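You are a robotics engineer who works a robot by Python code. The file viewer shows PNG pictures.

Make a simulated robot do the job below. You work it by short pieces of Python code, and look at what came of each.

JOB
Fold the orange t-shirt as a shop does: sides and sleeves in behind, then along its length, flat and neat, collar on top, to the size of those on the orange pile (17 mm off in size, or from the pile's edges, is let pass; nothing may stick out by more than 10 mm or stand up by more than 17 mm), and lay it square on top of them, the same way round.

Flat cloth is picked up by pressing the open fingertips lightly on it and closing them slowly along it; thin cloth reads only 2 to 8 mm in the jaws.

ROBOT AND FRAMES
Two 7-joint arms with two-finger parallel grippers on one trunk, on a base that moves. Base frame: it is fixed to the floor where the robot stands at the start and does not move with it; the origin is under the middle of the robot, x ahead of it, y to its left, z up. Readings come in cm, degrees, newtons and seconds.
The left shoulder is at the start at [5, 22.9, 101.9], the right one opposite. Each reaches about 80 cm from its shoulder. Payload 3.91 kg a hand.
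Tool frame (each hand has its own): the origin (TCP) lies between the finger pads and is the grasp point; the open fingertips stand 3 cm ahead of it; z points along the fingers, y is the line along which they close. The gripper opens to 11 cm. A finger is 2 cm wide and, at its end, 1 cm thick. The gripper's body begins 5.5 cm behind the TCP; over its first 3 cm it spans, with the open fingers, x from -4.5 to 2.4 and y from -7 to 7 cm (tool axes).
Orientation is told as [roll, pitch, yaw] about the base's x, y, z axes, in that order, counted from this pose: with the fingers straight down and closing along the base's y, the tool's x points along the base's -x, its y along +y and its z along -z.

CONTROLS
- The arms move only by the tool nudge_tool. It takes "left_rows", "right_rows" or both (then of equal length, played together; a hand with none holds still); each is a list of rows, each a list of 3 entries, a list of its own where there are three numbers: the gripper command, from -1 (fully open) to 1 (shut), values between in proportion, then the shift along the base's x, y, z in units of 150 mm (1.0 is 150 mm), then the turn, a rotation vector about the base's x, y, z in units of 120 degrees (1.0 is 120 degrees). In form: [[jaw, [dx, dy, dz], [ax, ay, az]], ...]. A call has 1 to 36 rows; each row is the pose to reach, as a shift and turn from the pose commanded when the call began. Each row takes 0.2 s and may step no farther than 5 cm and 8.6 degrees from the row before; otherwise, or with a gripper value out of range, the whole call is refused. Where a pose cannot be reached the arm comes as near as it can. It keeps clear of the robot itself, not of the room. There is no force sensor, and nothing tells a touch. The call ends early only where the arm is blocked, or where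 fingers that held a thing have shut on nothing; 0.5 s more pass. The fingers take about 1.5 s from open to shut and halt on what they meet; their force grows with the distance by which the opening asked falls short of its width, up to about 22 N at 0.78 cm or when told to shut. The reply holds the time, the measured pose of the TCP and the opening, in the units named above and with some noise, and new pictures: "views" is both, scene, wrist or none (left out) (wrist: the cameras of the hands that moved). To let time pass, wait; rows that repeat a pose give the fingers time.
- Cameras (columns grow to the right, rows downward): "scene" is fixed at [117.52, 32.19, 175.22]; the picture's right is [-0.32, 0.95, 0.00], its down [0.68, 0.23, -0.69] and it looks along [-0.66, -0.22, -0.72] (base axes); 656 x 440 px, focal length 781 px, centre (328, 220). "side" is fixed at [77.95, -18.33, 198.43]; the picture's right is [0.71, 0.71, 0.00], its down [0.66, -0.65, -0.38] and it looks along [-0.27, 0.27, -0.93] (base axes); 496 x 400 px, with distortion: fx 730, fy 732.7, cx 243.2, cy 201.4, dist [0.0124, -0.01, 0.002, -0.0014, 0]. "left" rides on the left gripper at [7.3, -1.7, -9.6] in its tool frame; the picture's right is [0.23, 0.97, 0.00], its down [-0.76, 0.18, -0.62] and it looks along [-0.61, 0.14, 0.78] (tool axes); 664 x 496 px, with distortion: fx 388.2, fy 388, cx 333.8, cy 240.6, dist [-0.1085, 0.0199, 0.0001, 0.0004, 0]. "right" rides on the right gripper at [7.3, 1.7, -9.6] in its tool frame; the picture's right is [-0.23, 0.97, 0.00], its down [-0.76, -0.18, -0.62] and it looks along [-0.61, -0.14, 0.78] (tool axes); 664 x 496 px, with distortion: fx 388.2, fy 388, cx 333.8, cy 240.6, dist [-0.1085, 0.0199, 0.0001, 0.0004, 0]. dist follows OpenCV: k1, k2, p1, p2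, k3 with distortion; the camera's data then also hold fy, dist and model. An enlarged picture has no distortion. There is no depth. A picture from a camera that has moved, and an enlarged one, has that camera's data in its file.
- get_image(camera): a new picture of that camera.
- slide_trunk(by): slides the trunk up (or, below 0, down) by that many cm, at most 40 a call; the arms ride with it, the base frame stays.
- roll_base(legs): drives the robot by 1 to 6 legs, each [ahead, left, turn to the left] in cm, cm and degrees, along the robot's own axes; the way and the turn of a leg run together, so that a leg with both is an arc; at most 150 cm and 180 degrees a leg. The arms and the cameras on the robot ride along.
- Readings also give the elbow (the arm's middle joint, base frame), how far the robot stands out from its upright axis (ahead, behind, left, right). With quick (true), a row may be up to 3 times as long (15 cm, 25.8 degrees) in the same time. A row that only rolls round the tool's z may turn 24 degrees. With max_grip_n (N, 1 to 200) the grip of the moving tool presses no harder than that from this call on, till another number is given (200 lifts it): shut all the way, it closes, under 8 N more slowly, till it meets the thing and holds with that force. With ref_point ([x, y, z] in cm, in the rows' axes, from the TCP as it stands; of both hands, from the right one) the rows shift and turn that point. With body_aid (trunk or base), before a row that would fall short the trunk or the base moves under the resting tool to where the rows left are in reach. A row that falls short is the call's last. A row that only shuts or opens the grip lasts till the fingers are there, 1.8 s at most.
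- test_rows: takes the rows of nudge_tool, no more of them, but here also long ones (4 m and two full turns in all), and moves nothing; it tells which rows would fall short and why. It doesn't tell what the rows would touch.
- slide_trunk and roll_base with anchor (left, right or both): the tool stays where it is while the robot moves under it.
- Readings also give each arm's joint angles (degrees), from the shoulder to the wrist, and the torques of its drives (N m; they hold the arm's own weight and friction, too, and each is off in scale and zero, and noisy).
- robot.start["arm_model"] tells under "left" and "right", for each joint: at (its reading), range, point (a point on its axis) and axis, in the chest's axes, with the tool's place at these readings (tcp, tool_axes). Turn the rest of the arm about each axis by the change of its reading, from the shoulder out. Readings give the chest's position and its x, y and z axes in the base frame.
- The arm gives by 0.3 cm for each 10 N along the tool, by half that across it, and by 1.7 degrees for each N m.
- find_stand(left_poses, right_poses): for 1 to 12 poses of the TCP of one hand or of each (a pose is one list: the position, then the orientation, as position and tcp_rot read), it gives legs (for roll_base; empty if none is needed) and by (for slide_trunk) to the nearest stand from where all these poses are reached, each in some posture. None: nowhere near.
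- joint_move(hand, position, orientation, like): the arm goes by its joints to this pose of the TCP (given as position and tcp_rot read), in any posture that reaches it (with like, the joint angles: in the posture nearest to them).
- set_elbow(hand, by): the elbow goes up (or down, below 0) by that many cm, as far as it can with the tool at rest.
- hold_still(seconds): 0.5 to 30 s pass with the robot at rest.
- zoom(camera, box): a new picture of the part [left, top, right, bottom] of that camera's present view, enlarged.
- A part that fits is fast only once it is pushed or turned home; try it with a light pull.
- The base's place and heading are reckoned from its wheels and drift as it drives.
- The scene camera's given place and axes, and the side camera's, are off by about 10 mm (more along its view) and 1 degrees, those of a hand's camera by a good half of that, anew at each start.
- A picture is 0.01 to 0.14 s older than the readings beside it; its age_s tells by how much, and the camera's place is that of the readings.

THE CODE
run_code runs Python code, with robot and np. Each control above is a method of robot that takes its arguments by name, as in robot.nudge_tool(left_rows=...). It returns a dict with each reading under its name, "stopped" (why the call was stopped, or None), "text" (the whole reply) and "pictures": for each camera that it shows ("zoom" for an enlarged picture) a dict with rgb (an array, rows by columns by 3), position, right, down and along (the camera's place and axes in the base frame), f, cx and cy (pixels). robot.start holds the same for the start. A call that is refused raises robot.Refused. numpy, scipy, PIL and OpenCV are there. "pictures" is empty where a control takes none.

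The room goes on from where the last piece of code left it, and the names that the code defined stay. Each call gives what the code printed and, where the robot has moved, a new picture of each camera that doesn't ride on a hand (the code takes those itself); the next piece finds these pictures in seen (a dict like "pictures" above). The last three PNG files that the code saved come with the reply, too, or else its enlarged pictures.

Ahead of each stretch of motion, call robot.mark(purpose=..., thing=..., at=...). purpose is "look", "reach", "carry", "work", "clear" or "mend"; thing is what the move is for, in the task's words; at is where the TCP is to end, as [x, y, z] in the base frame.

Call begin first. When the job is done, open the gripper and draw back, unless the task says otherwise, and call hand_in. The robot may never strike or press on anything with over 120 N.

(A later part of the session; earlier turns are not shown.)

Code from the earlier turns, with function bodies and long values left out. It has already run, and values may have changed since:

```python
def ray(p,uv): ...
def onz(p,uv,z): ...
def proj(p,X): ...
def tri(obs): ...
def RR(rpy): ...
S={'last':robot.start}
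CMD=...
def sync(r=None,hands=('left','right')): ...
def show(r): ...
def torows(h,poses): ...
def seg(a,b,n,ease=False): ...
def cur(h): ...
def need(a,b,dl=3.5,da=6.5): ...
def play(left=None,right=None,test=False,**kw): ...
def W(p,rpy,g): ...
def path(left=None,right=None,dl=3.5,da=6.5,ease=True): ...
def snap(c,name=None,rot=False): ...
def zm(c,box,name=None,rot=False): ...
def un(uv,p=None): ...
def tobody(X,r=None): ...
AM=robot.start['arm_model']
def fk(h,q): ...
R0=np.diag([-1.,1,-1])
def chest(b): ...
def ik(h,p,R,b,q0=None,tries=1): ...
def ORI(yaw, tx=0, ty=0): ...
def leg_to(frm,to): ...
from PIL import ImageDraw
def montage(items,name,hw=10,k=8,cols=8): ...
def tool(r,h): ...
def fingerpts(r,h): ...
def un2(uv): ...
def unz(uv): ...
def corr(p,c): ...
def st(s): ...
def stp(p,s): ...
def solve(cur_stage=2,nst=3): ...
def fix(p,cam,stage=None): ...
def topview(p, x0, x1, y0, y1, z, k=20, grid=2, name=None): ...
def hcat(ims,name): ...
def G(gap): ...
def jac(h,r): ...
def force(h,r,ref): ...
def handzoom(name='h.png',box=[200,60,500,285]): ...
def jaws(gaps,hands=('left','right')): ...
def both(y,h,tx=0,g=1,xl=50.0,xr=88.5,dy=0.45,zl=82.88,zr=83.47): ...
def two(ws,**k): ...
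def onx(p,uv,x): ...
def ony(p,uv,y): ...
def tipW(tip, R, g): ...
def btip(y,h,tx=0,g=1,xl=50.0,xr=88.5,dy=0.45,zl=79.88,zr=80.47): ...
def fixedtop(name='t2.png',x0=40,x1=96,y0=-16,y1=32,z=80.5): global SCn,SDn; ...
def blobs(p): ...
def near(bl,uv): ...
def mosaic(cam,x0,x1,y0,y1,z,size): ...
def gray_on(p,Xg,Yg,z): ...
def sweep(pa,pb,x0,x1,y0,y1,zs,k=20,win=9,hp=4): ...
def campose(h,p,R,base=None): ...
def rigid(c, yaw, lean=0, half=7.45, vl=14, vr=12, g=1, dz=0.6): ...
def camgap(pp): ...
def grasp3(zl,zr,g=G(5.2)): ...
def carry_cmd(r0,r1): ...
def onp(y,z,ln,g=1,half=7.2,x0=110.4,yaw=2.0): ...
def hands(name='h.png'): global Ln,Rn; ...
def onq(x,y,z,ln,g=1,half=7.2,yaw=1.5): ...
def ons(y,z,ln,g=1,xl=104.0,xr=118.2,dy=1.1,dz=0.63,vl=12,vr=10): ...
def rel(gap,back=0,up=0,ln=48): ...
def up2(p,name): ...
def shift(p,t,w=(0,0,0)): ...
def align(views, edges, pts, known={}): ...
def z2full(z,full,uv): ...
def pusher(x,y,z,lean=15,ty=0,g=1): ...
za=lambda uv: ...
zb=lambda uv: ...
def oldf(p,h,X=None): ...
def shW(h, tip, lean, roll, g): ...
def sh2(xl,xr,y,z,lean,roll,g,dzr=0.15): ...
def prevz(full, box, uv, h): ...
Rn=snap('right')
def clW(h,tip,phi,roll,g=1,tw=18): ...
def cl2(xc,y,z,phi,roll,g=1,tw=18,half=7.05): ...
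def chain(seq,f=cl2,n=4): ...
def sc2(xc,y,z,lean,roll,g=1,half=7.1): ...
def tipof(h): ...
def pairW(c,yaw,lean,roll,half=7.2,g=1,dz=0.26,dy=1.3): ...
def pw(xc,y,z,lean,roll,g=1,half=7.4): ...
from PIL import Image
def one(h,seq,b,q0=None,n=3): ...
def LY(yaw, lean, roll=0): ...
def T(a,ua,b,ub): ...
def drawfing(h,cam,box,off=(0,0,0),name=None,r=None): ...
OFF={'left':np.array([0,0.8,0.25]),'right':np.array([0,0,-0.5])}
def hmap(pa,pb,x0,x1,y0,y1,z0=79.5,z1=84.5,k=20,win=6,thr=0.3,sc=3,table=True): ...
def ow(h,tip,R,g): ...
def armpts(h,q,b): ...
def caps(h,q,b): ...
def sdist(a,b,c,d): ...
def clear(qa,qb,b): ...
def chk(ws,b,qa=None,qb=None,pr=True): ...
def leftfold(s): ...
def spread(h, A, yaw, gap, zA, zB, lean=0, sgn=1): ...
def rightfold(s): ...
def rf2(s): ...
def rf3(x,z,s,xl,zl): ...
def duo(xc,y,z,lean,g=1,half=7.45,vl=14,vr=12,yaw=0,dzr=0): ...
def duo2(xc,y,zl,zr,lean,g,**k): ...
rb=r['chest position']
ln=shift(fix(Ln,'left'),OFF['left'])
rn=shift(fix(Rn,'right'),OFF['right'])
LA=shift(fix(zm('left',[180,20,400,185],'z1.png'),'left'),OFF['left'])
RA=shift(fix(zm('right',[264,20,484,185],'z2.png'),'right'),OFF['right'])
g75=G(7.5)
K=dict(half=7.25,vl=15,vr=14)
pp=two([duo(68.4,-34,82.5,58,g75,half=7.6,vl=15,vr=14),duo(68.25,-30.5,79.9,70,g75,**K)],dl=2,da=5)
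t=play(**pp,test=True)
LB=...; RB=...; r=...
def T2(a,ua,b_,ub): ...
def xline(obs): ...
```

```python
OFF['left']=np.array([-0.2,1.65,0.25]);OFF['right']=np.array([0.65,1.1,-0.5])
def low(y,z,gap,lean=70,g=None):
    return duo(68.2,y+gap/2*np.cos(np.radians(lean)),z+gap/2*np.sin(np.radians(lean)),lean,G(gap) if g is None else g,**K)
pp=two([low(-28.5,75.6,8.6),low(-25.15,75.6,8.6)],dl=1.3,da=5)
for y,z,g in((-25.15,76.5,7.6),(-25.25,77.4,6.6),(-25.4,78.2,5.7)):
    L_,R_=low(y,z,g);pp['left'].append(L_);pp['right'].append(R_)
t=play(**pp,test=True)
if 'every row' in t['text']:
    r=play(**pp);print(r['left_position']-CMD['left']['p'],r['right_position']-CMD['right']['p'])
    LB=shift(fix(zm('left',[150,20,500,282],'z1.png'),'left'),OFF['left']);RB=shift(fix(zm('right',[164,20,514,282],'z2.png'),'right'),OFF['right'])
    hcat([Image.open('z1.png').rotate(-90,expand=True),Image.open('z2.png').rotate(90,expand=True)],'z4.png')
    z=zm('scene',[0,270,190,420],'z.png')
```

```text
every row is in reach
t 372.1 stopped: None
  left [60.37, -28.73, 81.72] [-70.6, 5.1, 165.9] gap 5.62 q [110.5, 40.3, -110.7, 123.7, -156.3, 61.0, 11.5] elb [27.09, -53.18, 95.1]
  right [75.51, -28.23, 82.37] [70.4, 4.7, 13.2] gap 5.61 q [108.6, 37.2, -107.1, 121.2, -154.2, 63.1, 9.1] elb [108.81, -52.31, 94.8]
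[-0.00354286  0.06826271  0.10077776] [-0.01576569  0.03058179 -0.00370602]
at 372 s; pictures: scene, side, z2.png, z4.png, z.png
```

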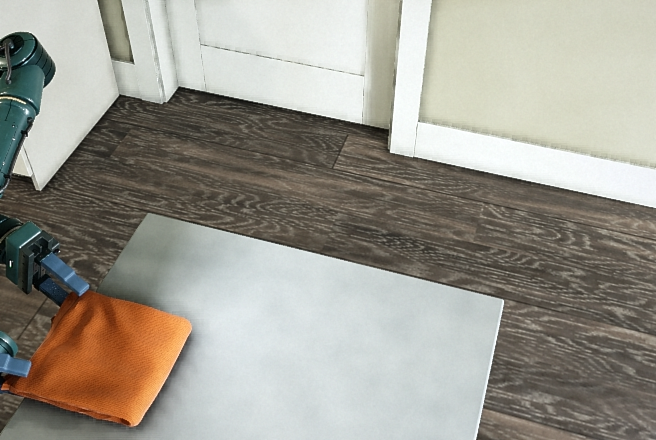

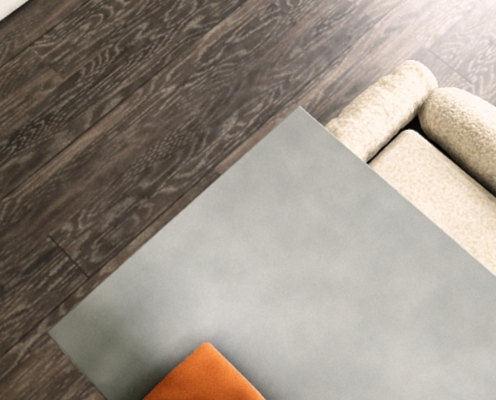

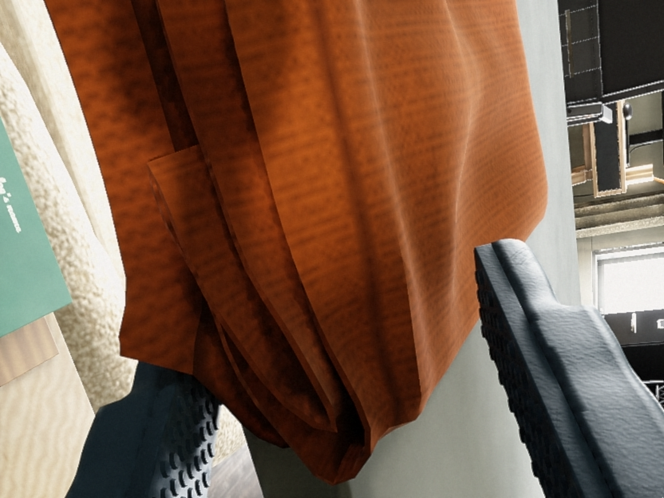

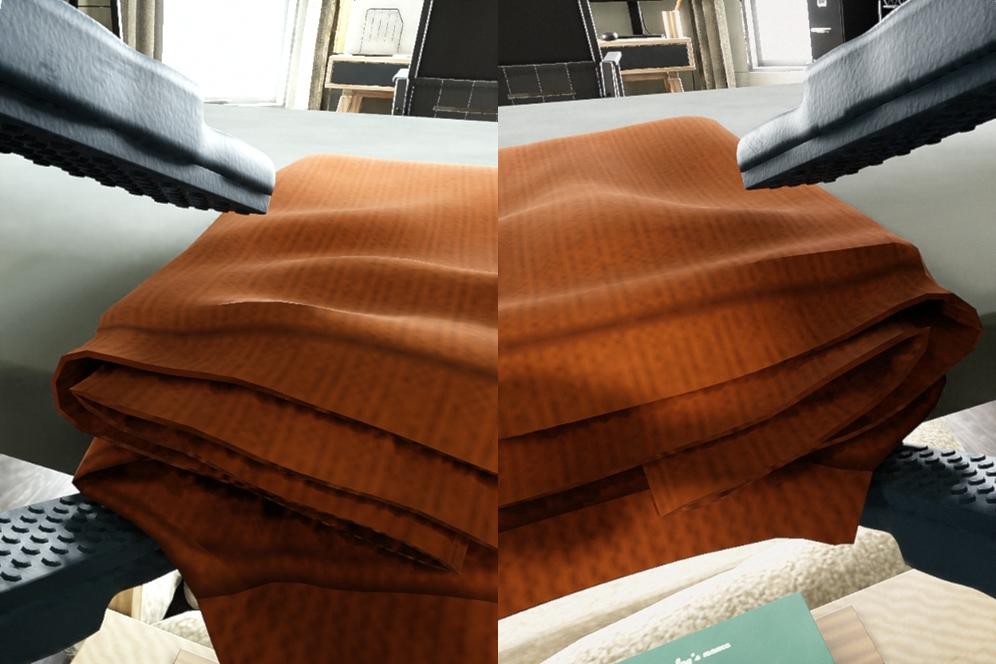

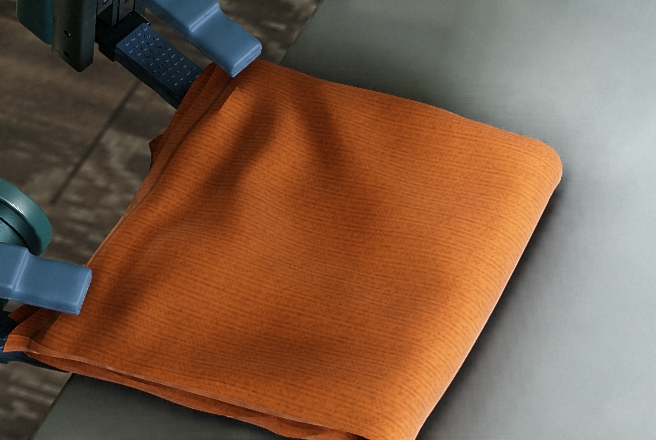

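```python
ws=[low(-25.35,79.1,5.0),low(-25.25,80.0,4.5),low(-25.1,80.8,4.1),low(-24.8,81.2,3.8),low(-24.4,81.25,3.8),low(-24.0,81.25,3.8)]
r=play(left=[w[0] for w in ws],right=[w[1] for w in ws]);print(r['left_position']-CMD['left']['p'],r['right_position']-CMD['right']['p'])
LB=shift(fix(zm('left',[150,20,500,282],'z1.png'),'left'),OFF['left']);RB=shift(fix(zm('right',[164,20,514,282],'z2.png'),'right'),OFF['right'])
hcat([Image.open('z1.png').rotate(-90,expand=True),Image.open('z2.png').rotate(90,expand=True)],'z4.png')
z=zm('scene',[0,270,190,420],'z.png')
fixedtop('t2.png',50,90,-34,4,81.0)
```

```text
t 373.7 stopped: None
  left [60.36, -27.72, 83.9] [-70.6, 5.0, 165.9] gap 3.74 q [113.8, 39.8, -110.4, 121.2, -151.8, 58.7, 9.2] elb [27.3, -53.5, 96.5]
  right [75.48, -27.15, 84.53] [70.4, 4.8, 13.3] gap 3.73 q [110.6, 37.0, -105.5, 118.5, -149.9, 61.2, 5.9] elb [108.72, -52.59, 95.7]
[-0.01354286  0.00318184  0.12348575] [-0.04576569  0.03550093 -0.00099803]
at 374 s; pictures: scene, side, z4.png, z.png, t2.png
```

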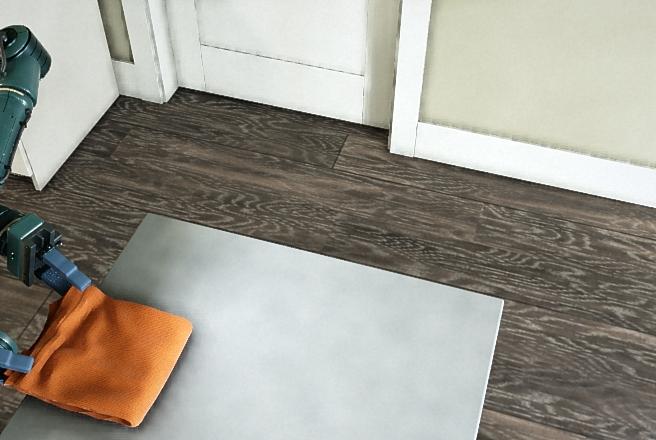

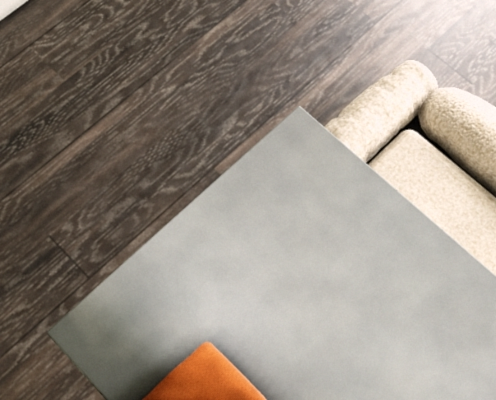

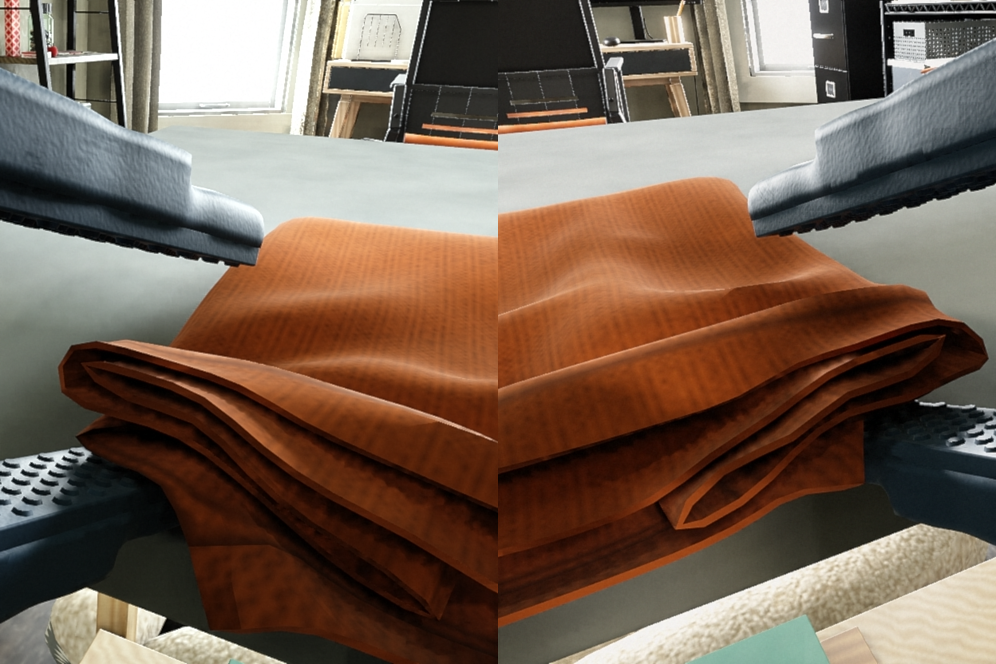

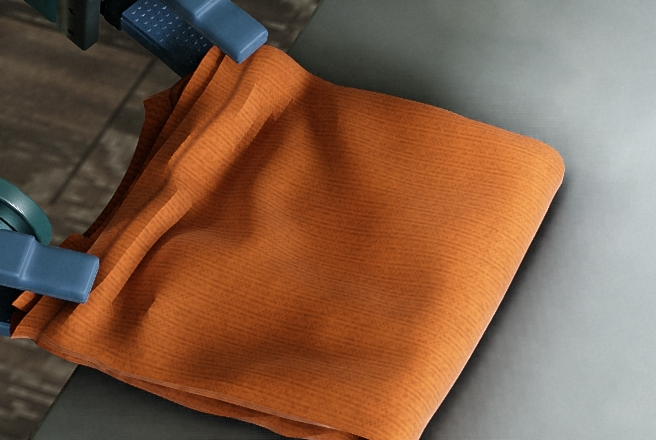

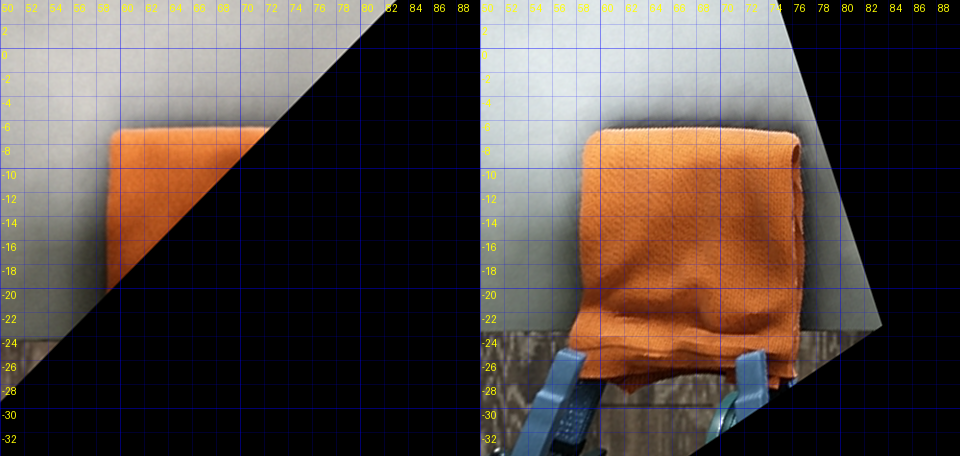

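```python
def pads(h,box,rot):
    r=S['last'];Z=fix(zm(h,box),h);I=Image.fromarray(Z['rgb']);d=ImageDraw.Draw(I)
    Rm=RR(r[h+'_tcp_rot']).as_matrix()@R0;gap=r[h+'_finger_gap'];p=np.array(r[h+'_position'])
    for s in(-1,1):
        Q=np.array([p+Rm@[xx,s*gap/2,zz] for xx,zz in((-1,-2),(-1,3),(1,3),(1,-2))]);d.line([tuple(u) for u in proj(Z,Q)],fill=(255,255,0))
        for zz in(2,1,0,-1):
            Q=np.array([p+Rm@[xx,s*gap/2,zz] for xx in(-1,1)]);d.line([tuple(u) for u in proj(Z,Q)],fill=(0,255,255))
    return I.rotate(rot,expand=True)
hcat([pads('left',[220,90,460,270],-90),pads('right',[204,90,444,270],90)],'z4.png')
hcat([drawfing('left','scene',[30,255,130,330],OFF['left']),drawfing('right','scene',[0,335,90,405],OFF['right'])],'z.png')
```

```text
at 374 s; pictures: z4.png, z.png
```

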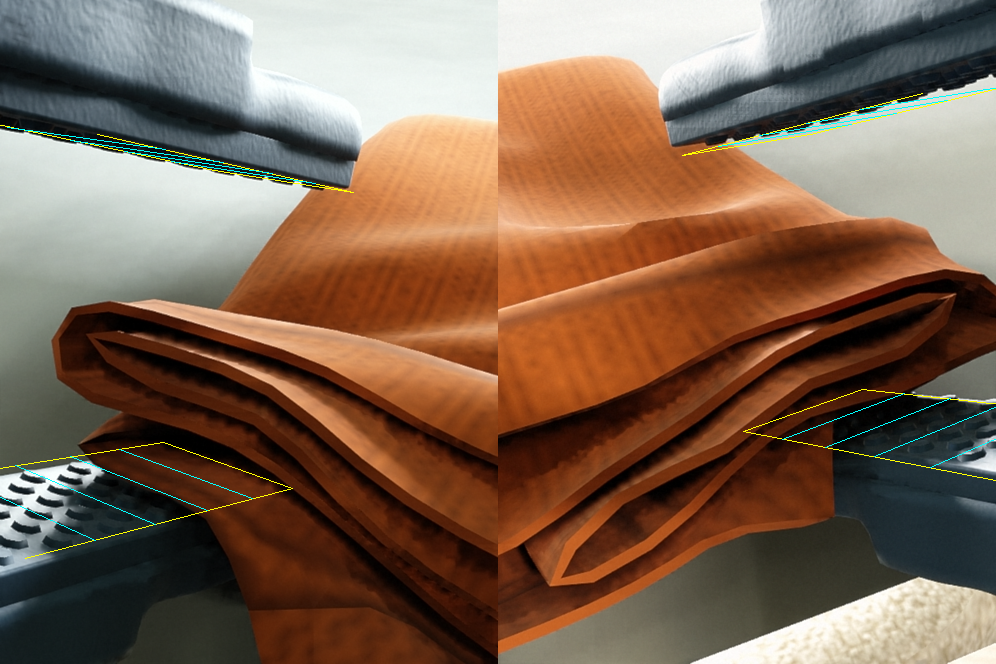

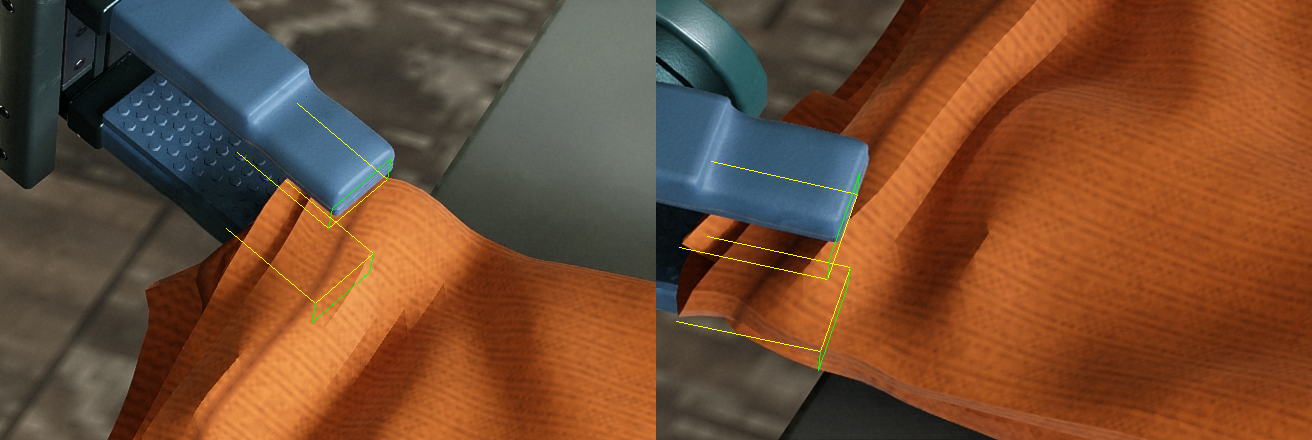

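```python
def bright(p,g=0.5): return Image.fromarray((255*(p['rgb']/255.)**g).astype(np.uint8))
Z=zm('right',[250,130,400,242]);Z2=zm('scene',[0,365,70,420])
hcat([bright(Z).rotate(90,expand=True),bright(Z2,0.7)],'z4.png')
```

```text
at 374 s; pictures: z4.png
```

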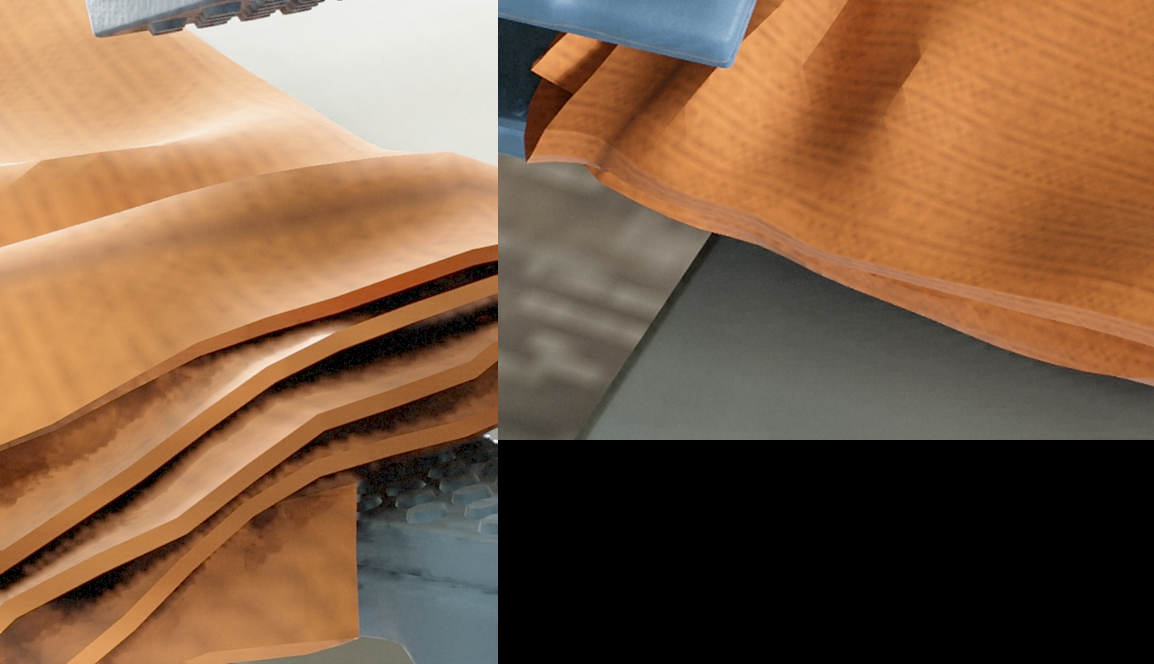

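```python
ws=[low(-24.0,81.25,3.0),low(-24.0,81.25,2.2),low(-24.0,81.25,1.5),low(-24.0,81.25,1.1,g=G(0.8))]
ws.append(low(-24.0,81.25,1.1,g=1))
r=play(left=[w[0] for w in ws],right=[w[1] for w in ws])
r=play(**two([low(-25.5,81.3,1.1,g=1)],dl=0.6))
hcat([pads('left',[220,90,460,270],-90),pads('right',[204,90,444,270],90)],'z4.png')
z=zm('scene',[0,270,190,420],'z.png')
fixedtop('t2.png',50,90,-34,4,81.0)
```

```text
t 375.3 stopped: None
  left [60.37, -28.13, 82.55] [-70.7, 5.1, 165.9] gap 0.69 q [111.8, 39.9, -110.7, 122.3, -154.6, 59.7, 10.6] elb [27.32, -53.31, 95.71]
  right [75.55, -27.59, 83.28] [70.4, 4.7, 13.3] gap 0.68 q [108.9, 37.3, -105.9, 119.7, -152.4, 62.1, 7.2] elb [108.81, -52.4, 94.88]
t 376.4 stopped: None
  left [60.38, -29.64, 82.62] [-70.7, 5.1, 165.9] gap 0.69 q [112.0, 40.7, -110.2, 125.5, -154.7, 62.1, 11.2] elb [27.01, -53.5, 95.71]
  right [75.55, -29.1, 83.3] [70.4, 4.7, 13.3] gap 0.68 q [109.1, 38.0, -105.4, 122.9, -152.6, 64.5, 8.0] elb [109.08, -52.58, 94.9]
at 376 s; pictures: scene, side, z4.png, z.png, t2.png
```

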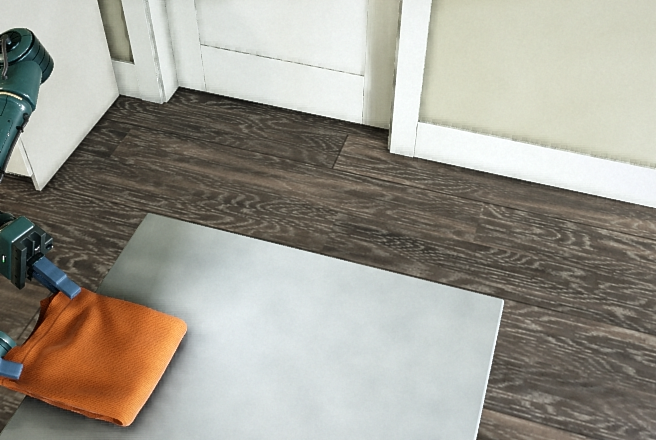

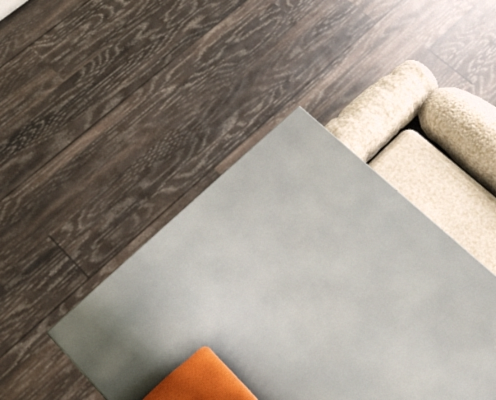

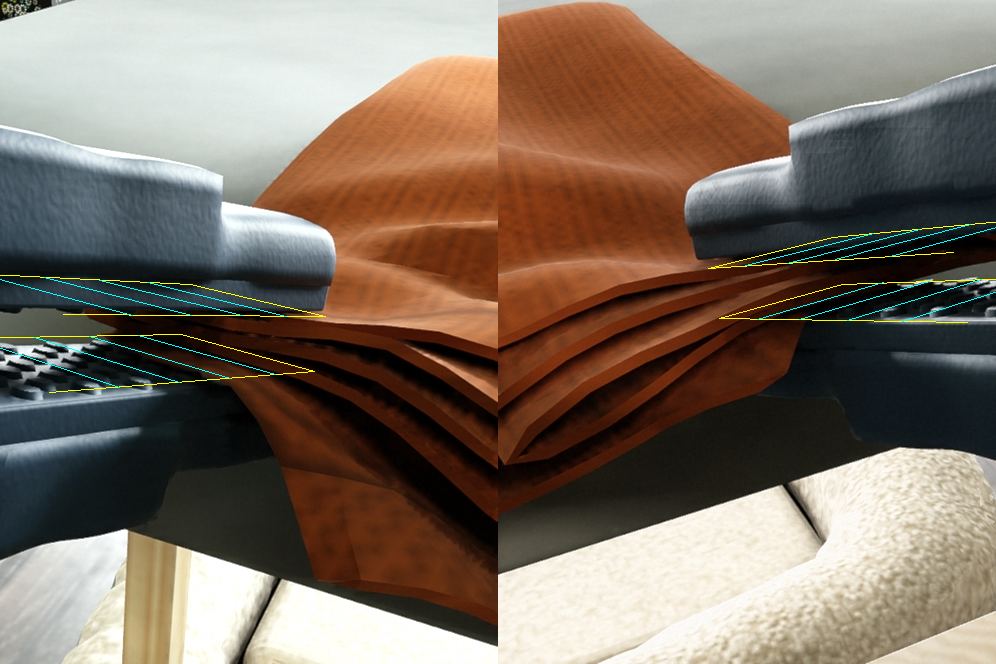

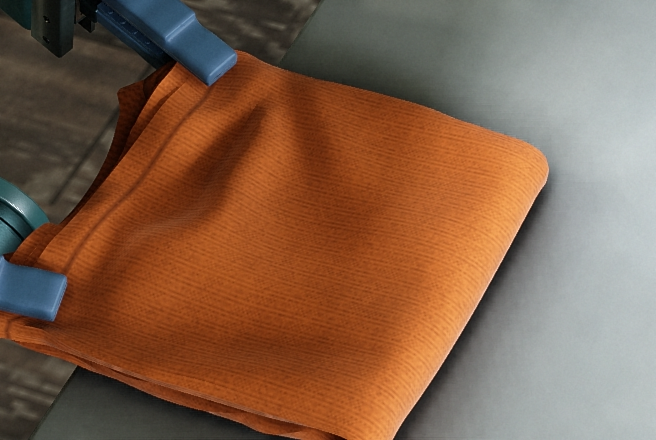

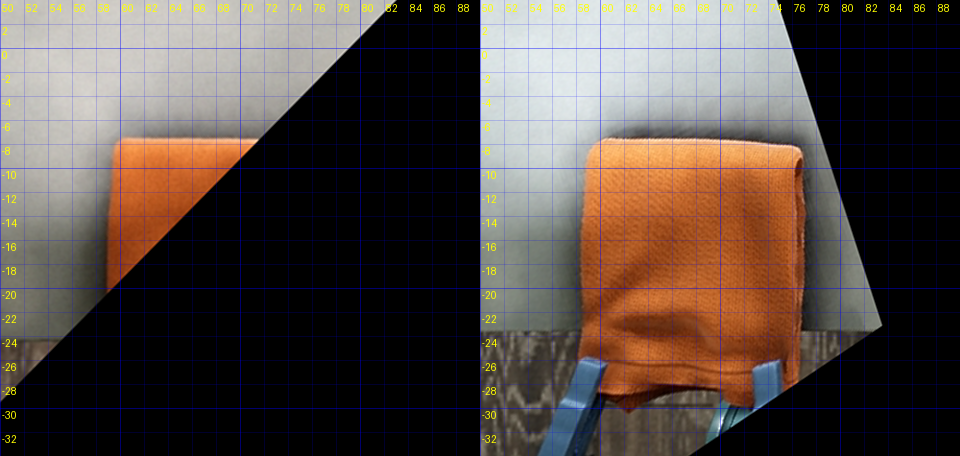

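```python
hands()
ln=shift(fix(Ln,'left'),OFF['left']);rn=shift(fix(Rn,'right'),OFF['right'])
print('knob',T2(RA,(456,440),RB,(636,292)))
hcat([Image.fromarray(Ln['rgb']).rotate(-90,expand=True),Image.fromarray(Rn['rgb']).rotate(90,expand=True)],'z4.png')
print(robot.start['text'][:2500])
```

```text
knob (array([ 71.93, -49.68, 102.73]), [0.88, 0.88])
t: 0.0
left_position: [35.52, 21.45, 104.6]
left_tcp_rot: [0.3, 0.1, 0.4]
left_finger_gap: 11.0
left_joint angles: [144.3, 49.8, -113.4, 111.8, -52.0, 97.1, -122.5]
left_joint torques: [9.69, -4.02, 4.84, -4.17, -0.1, 0.13, 0.19]
left_elbow: [18.1, 45.39, 118.8]
right_position: [32.46, -13.59, 112.96]
right_tcp_rot: [0.6, -0.2, 0.0]
right_finger_gap: 11.0
right_joint angles: [153.3, 34.8, -110.1, 101.5, -37.3, 99.2, -118.1]
right_joint torques: [8.56, -2.46, 4.37, -3.56, -0.01, 0.05, 0.12]
right_elbow: [17.52, -39.09, 125.21]
trunk travel left (down, up): [-23.9, 26.4]
robot x, y, heading: [-0.14, -0.05, -0.1]
stands out: [40.0, 30.0, 52.0, 46.0]
chest position: [0.0, 0.02, 101.86]
chest axes: [[1.0, 0.0, 0.0], [0.0, 1.0, 0.0], [0.0, 0.0, 1.0]]
at 376 s; pictures: h.png, z4.png
```

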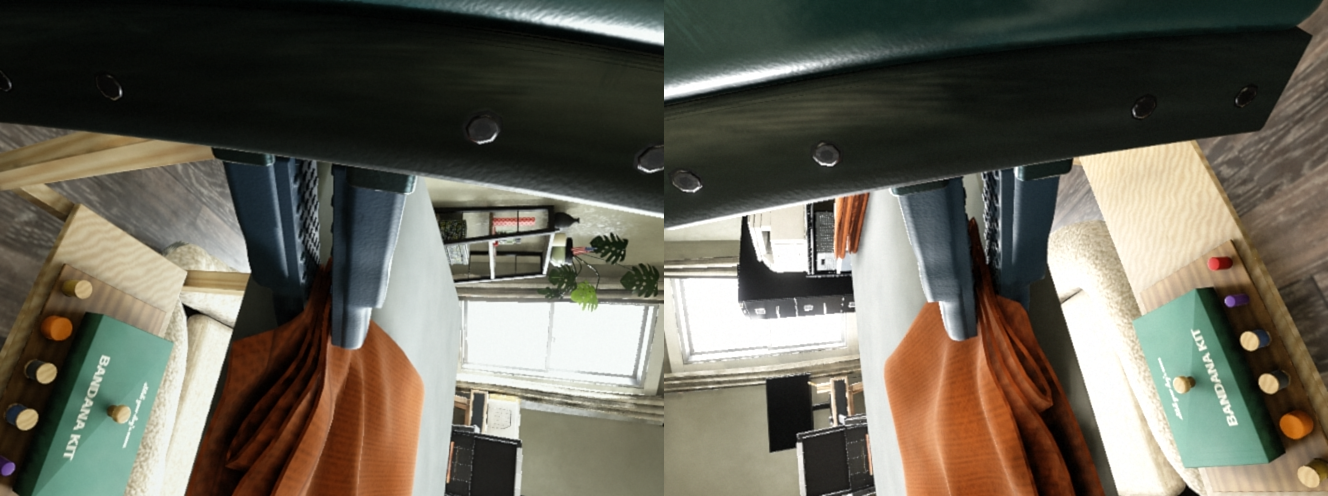

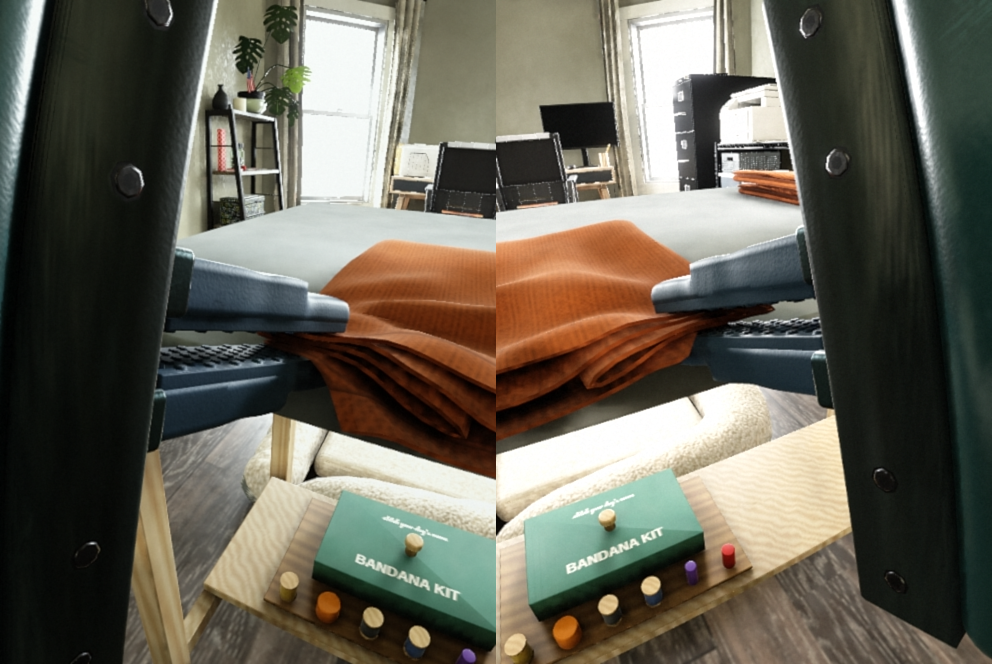

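```python
import inspect
a=snap('scene');b=snap('side')
hcat([Image.fromarray(a['rgb']),Image.fromarray(b['rgb'])],'f.png')
hands('h.png')
r=S['last']
print({k:r[k] for k in r if k not in('pictures','text')})
```

```text
{'stopped': None, 't': 376.4, 'left_position': [60.38, -29.64, 82.62], 'left_tcp_rot': [-70.7, 5.1, 165.9], 'left_finger_gap': 0.69, 'left_joint angles': [112.0, 40.7, -110.2, 125.5, -154.7, 62.1, 11.2], 'left_joint torques': [12.97, -1.19, 6.01, -2.43, -0.92, 0.21, 0.22], 'left_elbow': [27.01, -53.5, 95.71], 'right_position': [75.55, -29.1, 83.3], 'right_tcp_rot': [70.4, 4.7, 13.3], 'right_finger_gap': 0.68, 'right_joint angles': [109.1, 38.0, -105.4, 122.9, -152.6, 64.5, 8.0], 'right_joint torques': [12.57, -1.7, 6.65, -1.05, -0.77, 0.07, 0.13], 'right_elbow': [109.08, -52.58, 94.9], "left joints allow a turn about the tool's z of": [220.0, -210.0], "right joints allow a turn about the tool's z of": [210.0, -220.0], 'trunk travel left (down, up)': [-9.1, 41.2], 'robot x, y, heading': [68.29, -82.07, 89.9], 'stands out': [56.0, 30.0, 48.0, 47.0], 'chest position': [68.53, -81.88, 87.08], 'chest axes': [[0.0038, 1.0, -0.0001], [-1.0, 0.0038, 0.0001], [0.0001, 0.0001, 1.0]]}
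at 376 s; pictures: f.png, h.png
```

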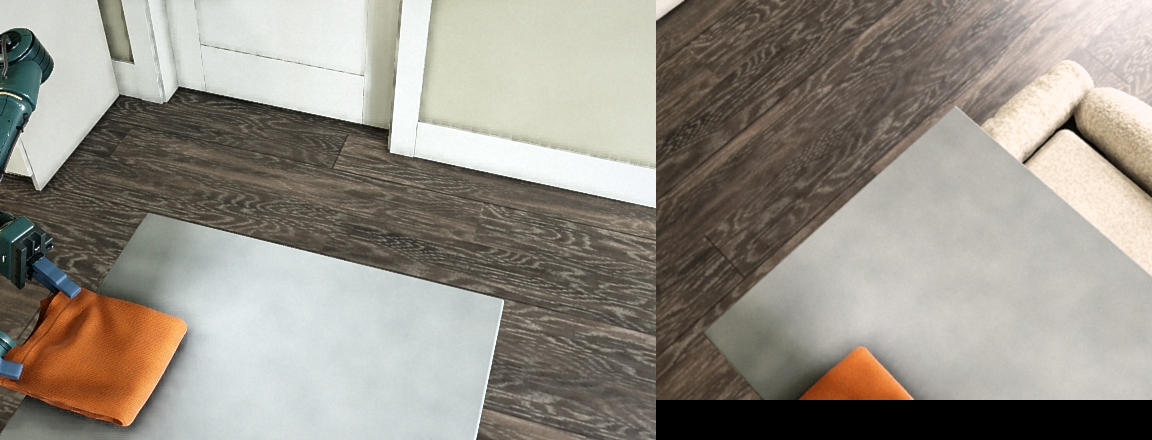

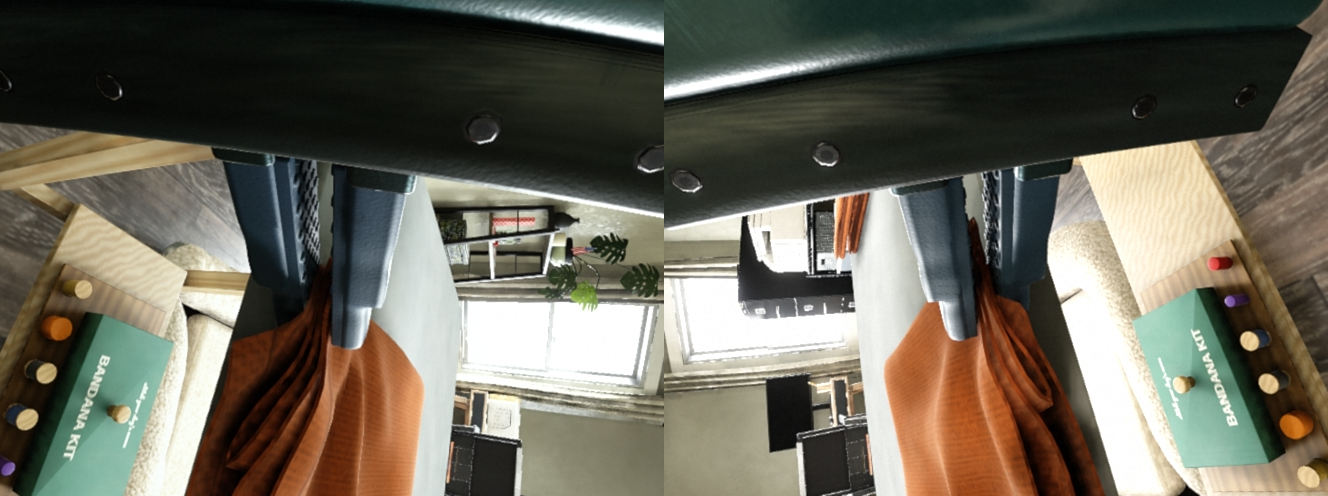

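```python
A=shift(fix(Ln,'left'),OFF['left']);B=shift(fix(Rn,'right'),OFF['right'])
def u(x,y): return (663-x,495-y)
for nm,a,b in [('yel',(76,290),(1315-664,474)),('org',(57,327),(1297-664,424)),('blk',(40,371),(1273-664,381)),('blue',(22,415),(1255-664,340)),('knob',(118,413),(1183-664,384))]:
    print(nm,tri([(A,u(*a)),(B,u(*b))]))
```

```text
yel (array([ 56.83, -10.41,  40.74]), [0.03, 0.03])
org (array([61.39, -8.46, 36.78]), [0.03, 0.03])
blk (array([66.94, -8.86, 38.29]), [0.19, 0.19])
blue (array([72.16, -8.74, 38.16]), [0.16, 0.16])
knob (array([6.949e+01, 2.000e-02, 4.354e+01]), [0.18, 0.18])
at 376 s; pictures: none, as the robot has not moved
```

```python
for z in (33,35):
    print(z,[onz(B,u(x-664,y),z).round(1) for x,y in [(1193,142),(1250,255),(1322,385),(1082,156),(1135,320)]])
    print(z,[onz(A,u(x,y),z).round(1) for x,y in [(80,207),(30,300),(0,350),(186,275)]])
b=(68.53,-81.88,89.8,87.08)
ws=[duo(68.2,-21.5,87,52,1,**K),duo(68.2,-16.5,93,30,1,**K),duo(68.2,-16.5,99,15,1,**K),duo(68.2,-24,100,8,1,**K),duo(68.2,-34,100,0,1,**K)]
chk(ws,b)
pp=two(ws);print(len(pp['left']),camgap(pp))
```

```text
33 [array([102.7, -10.6,  33. ]), array([ 83.1, -10.2,  33. ]), array([ 64.7, -11.3,  33. ]), array([118. ,  11.9,  33. ]), array([82. , 14.6, 33. ])]
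33 [array([ 44.9, -10.9,  33. ]), array([ 59.1, -11.3,  33. ]), array([ 65.9, -12. ,  33. ]), array([45.2, 12.2, 33. ])]
35 [array([101.6, -11.6,  35. ]), array([ 82.7, -11.2,  35. ]), array([ 65. , -12.3,  35. ]), array([116.3,  10.1,  35. ]), array([81.6, 12.6, 35. ])]
35 [array([ 45.6, -11.9,  35. ]), array([ 59.3, -12.2,  35. ]), array([ 65.9, -12.9,  35. ]), array([45.9, 10.4, 35. ])]
   [ 116.   37.  -99.  105. -113.   59.  -18.] 0.0 | [ 113.   34.  -94.  102. -114.   63.  -19.] 0.0 clear 0.6
   [114.  20. -86.  61. -85.  80. -50.] 0.0 | [113.  15. -82.  56. -88.  83. -51.] 0.0 clear 0.4
   [121.  -5. -83.   8. -78. 100. -73.] 1.31 | [121.  -7. -77.   8. -85.  99. -72.] 2.22 clear 0.2
   [126.   7. -93.  33. -61. 106. -57.] 0.0 | [123.  -3. -76.  17. -80. 112. -62.] 0.0 clear 0.2
   [132.  20. -95.  63. -47. 104. -38.] 0.0 | [126.  16. -81.  57. -58. 112. -35.] 0.0 clear 0.1
16 [5.4, 5.4, 5.4, 5.4, 5.4, 5.4, 5.4, 5.4, 5.4, 5.4, 5.4, 5.4, 5.4, 5.4, 5.4, 5.4]
at 376 s; pictures: none, as the robot has not moved
```

```python
robot.mark(purpose='carry',thing='folded orange t-shirt',at=[102.4,20.4,89])
ws=[duo(68.2,-21.5,87,52,1,**K),duo(68.2,-16.5,93,30,1,**K)]
pp=two(ws,dl=2.0,da=5)
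print(len(pp['left']))
r=play(**pp)
hands('h.png')
```

```text
9
t 378.6 stopped: None
  left [60.49, -19.57, 95.36] [-30.7, 12.8, 172.5] gap 0.69 q [121.3, 19.0, -99.1, 60.4, -73.0, 73.7, -51.2] elb [37.51, -50.98, 102.31]
  right [75.5, -19.05, 95.98] [30.6, 12.2, 7.2] gap 0.68 q [118.6, 15.3, -93.1, 55.3, -77.9, 77.5, -51.7] elb [97.81, -50.22, 101.49]
at 379 s; pictures: scene, side, h.png
```

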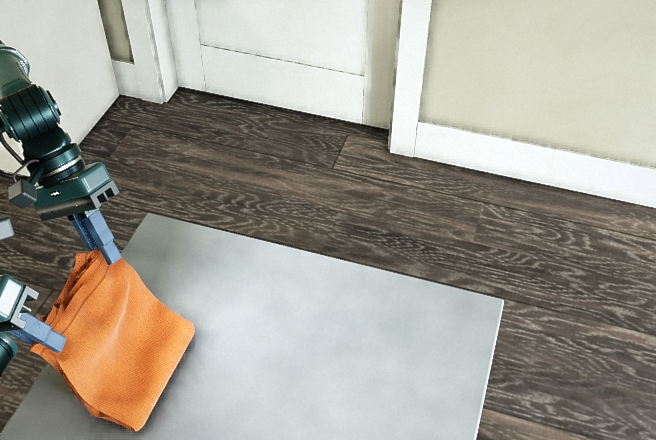

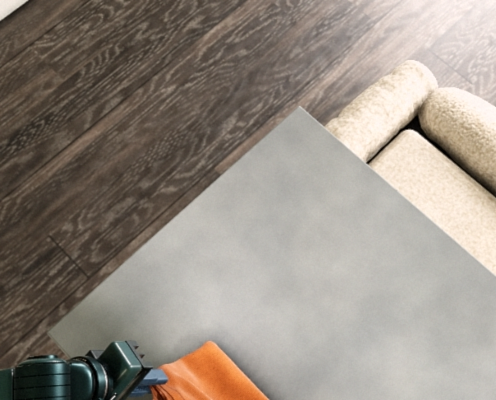

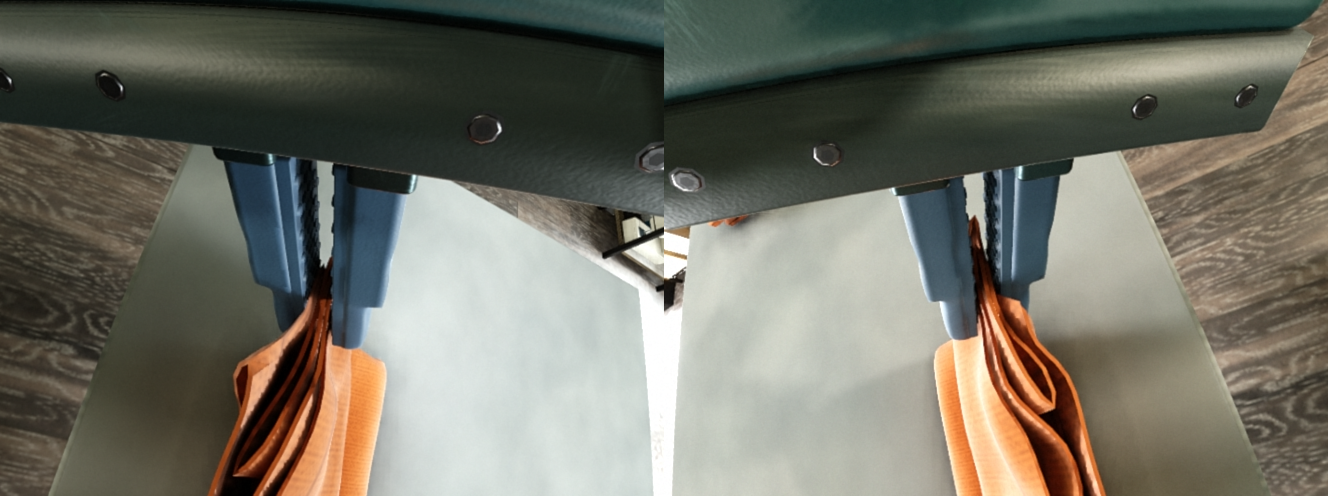

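```python
print(AM['left']['range'])
for cz in (106,110,114,118):
  for by in (-41.5,):
    b=(99.7,by,89.9,cz);print('chest',cz,by)
    ws=[duo(109.8,3,106,0,1,yaw=2,**K),duo(109.8,3,101,0,1,yaw=2,**K),duo(109.6,12,93,0,1,yaw=2,**K),duo(109.5,20.4,86,0,1,yaw=2,**K),duo(109.5,21.4,91,0,1,yaw=2,**K)]
    chk(ws,b,qa=np.array([120,30,-95,80,-45,90,-30.]),qb=np.array([120,30,-95,80,-45,90,-30.]))
```

```text
[[-66.0, 170.0], [-23.0, 147.0], [-147.0, 147.0], [2.0, 144.0], [-164.0, 164.0], [-115.0, 115.0], [-172.0, 172.0]]
chest 106 -41.5
   [120.  17. -91.  86. -57.  85. -17.] 0.0 | [ 127.   44. -100.   94.  -54.   93.  -40.] 0.0 clear 0.1
   [115.  18. -92.  92. -63.  81. -14.] 0.0 | [ 122.   47. -101.  100.  -58.   88.  -39.] 0.0 clear 0.1
   [103.  13. -95.  74. -70.  78. -28.] 0.0 | [ 110.   38. -104.   82.  -64.   81.  -51.] 0.0 clear 0.2
   [ 94.   1. -97.  43. -71.  78. -48.] 0.0 | [  99.   24. -106.   53.  -63.   79.  -66.] 0.0 clear 0.4
   [ 97.  -3. -91.  34. -73.  85. -51.] 0.0 | [ 102.   21. -105.   46.  -62.   86.  -68.] 0.0 clear 0.5
chest 110 -41.5
   [118.  18. -94.  91. -59.  80. -16.] 0.0 | [121.  47. -99.  99. -58.  90. -39.] 0.0 clear 0.4
   [112.  19. -95.  95. -66.  76. -13.] 0.0 | [ 116.   49. -100.  103.  -63.   84.  -38.] 0.0 clear 0.5
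   [100.  14. -98.  76. -72.  74. -28.] 0.0 | [ 104.   39. -103.   84.  -68.   78.  -50.] 0.0 clear 0.6
   [ 90.   1. -99.  42. -72.  74. -49.] 0.0 | [  94.   24. -105.   53.  -66.   76.  -67.] 0.0 clear 0.8
   [ 93.  -2. -94.  36. -73.  81. -51.] 0.0 | [ 97.  22. -99.  48. -68.  83. -68.] 0.0 clear 0.4
chest 114 -41.5
   [115.  19. -98.  94. -62.  75. -15.] 0.0 | [ 117.   48. -100.  103.  -62.   86.  -38.] 0.0 clear 0.2
   [110.  19. -99.  97. -68.  71. -13.] 0.0 | [ 112.   50. -101.  106.  -67.   80.  -38.] 0.0 clear 0.2
   [  97.   13. -101.   76.  -73.   69.  -28.] 0.0 | [ 100.   39. -104.   84.  -71.   74.  -50.] 0.0 clear 0.1
   [  87.   -1. -101.   40.  -72.   71.  -51.] 0.0 | [  90.   23. -106.   52.  -67.   73.  -68.] 0.0 clear -0.4
   [ 91.  -2. -99.  36. -71.  76. -52.] 0.0 | [  93.   22. -100.   48.  -69.   80.  -68.] 0.0 clear 0.5
chest 118 -41.5
   [ 112.   19. -100.   97.  -67.   71.  -13.] 0.0 | [ 112.   50. -100.  106.  -66.   82.  -38.] 0.0 clear 0.3
   [ 106.   19. -102.   99.  -73.   67.  -12.] 0.0 | [ 106.   51. -102.  108.  -71.   77.  -37.] 0.0 clear 0.4
   [  94.   13. -104.   76.  -76.   65.  -29.] 0.0 | [  96.   39. -105.   84.  -73.   70.  -51.] 0.0 clear 0.6
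   [  82.   -2. -102.   36.  -73.   68.  -53.] 0.0 | [  85.   22. -103.   49.  -70.   70.  -70.] 0.0 clear 0.5
   [ 87.  -3. -99.  34. -72.  73. -54.] 0.0 | [  89.   21. -101.   47.  -69.   76.  -70.] 0.0 clear -0.3
at 379 s; pictures: none, as the robot has not moved
```

```python
r0=S['last']
r=robot.slide_trunk(by=19.5);show(r)
carry_cmd(r0,r)
print(CMD['left']['p'],CMD['right']['p'],r['chest position'],r['robot x, y, heading'],robot.start.get('stands out'))
hands('h.png')
```

```text
t 381.8 stopped: None
  left [60.4, -19.56, 114.76] [-30.9, 12.8, 172.6] gap 0.69 q [121.4, 19.3, -99.5, 60.9, -73.1, 73.2, -50.9] elb [37.39, -50.99, 121.89]
  right [75.53, -18.99, 115.39] [30.8, 12.2, 7.1] gap 0.68 q [118.8, 15.4, -94.0, 55.8, -77.6, 76.7, -51.5] elb [97.9, -50.21, 121.11]
[ 60.36260499 -19.59798628 114.79873227] [ 75.51497047 -19.054533   115.56160082] [68.53, -81.88, 106.6] [68.29, -82.07, 89.9] [40.0, 30.0, 52.0, 46.0]
at 382 s; pictures: scene, side, h.png
```

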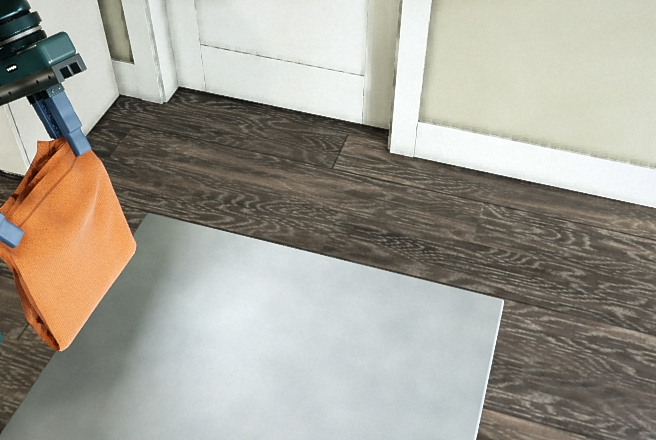

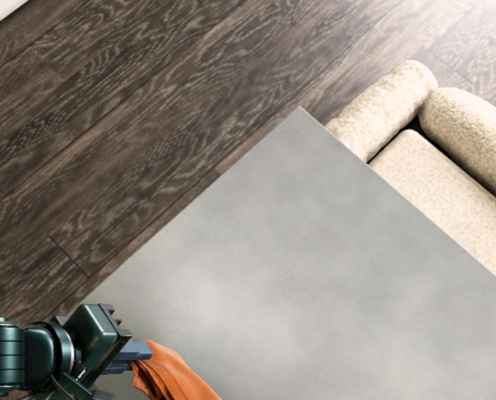

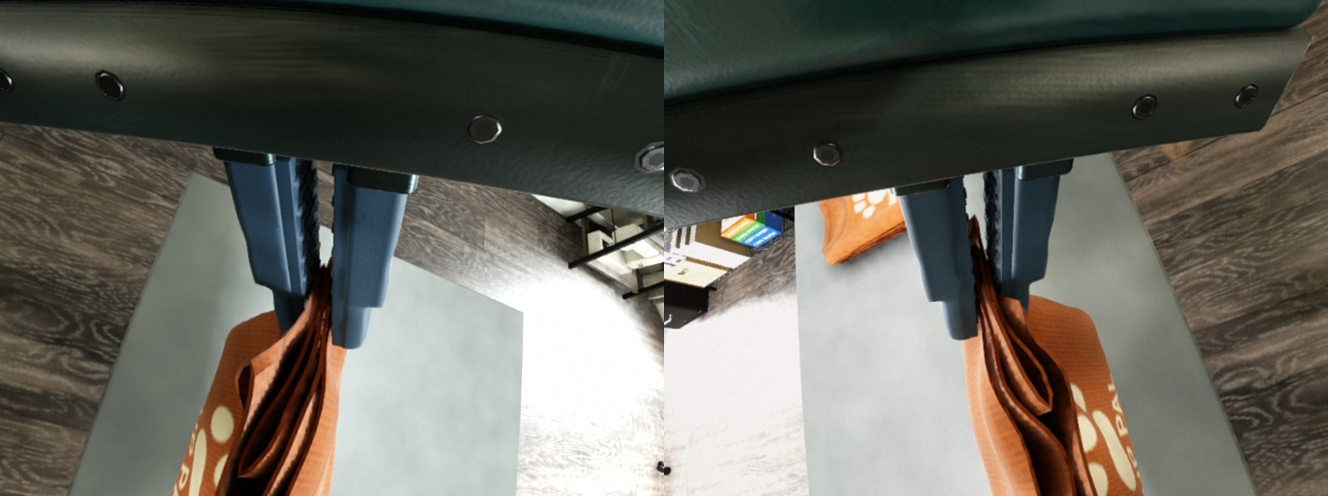

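```python
b=(68.53,-81.88,89.9,106.6)
ws=[duo(73,-27,110,16,1,yaw=1,**K),duo(79.6,-40.6,106.5,0,1,yaw=2,**K)]
o,qa,qb=chk(ws,b)
pp=two(ws,dl=2.2,da=5);print(len(pp['left']),camgap(pp))
play(**pp,test=True)
print(leg_to((68.29,-82.07,89.9),(98.5,-41.7,89.9)))
```

```text
[ 127.   20. -102.   76.  -61.   78.  -35.] 0.0 | [125.  30. -99.  78. -64.  84. -45.] 0.0 clear 0.1
   [126.  17. -96.  92. -52.  80. -14.] 0.0 | [ 129.   49. -100.  101.  -52.   93.  -37.] 0.0 clear 0.4
13 [5.4, 5.4, 5.4, 5.4, 5.4, 5.4, 5.4, 5.4, 5.4, 5.4, 5.4, 5.4, 5.4]
every row is in reach
[40.4226648829232, -30.1394950814191, 0.0]
at 383 s; pictures: scene, side
```

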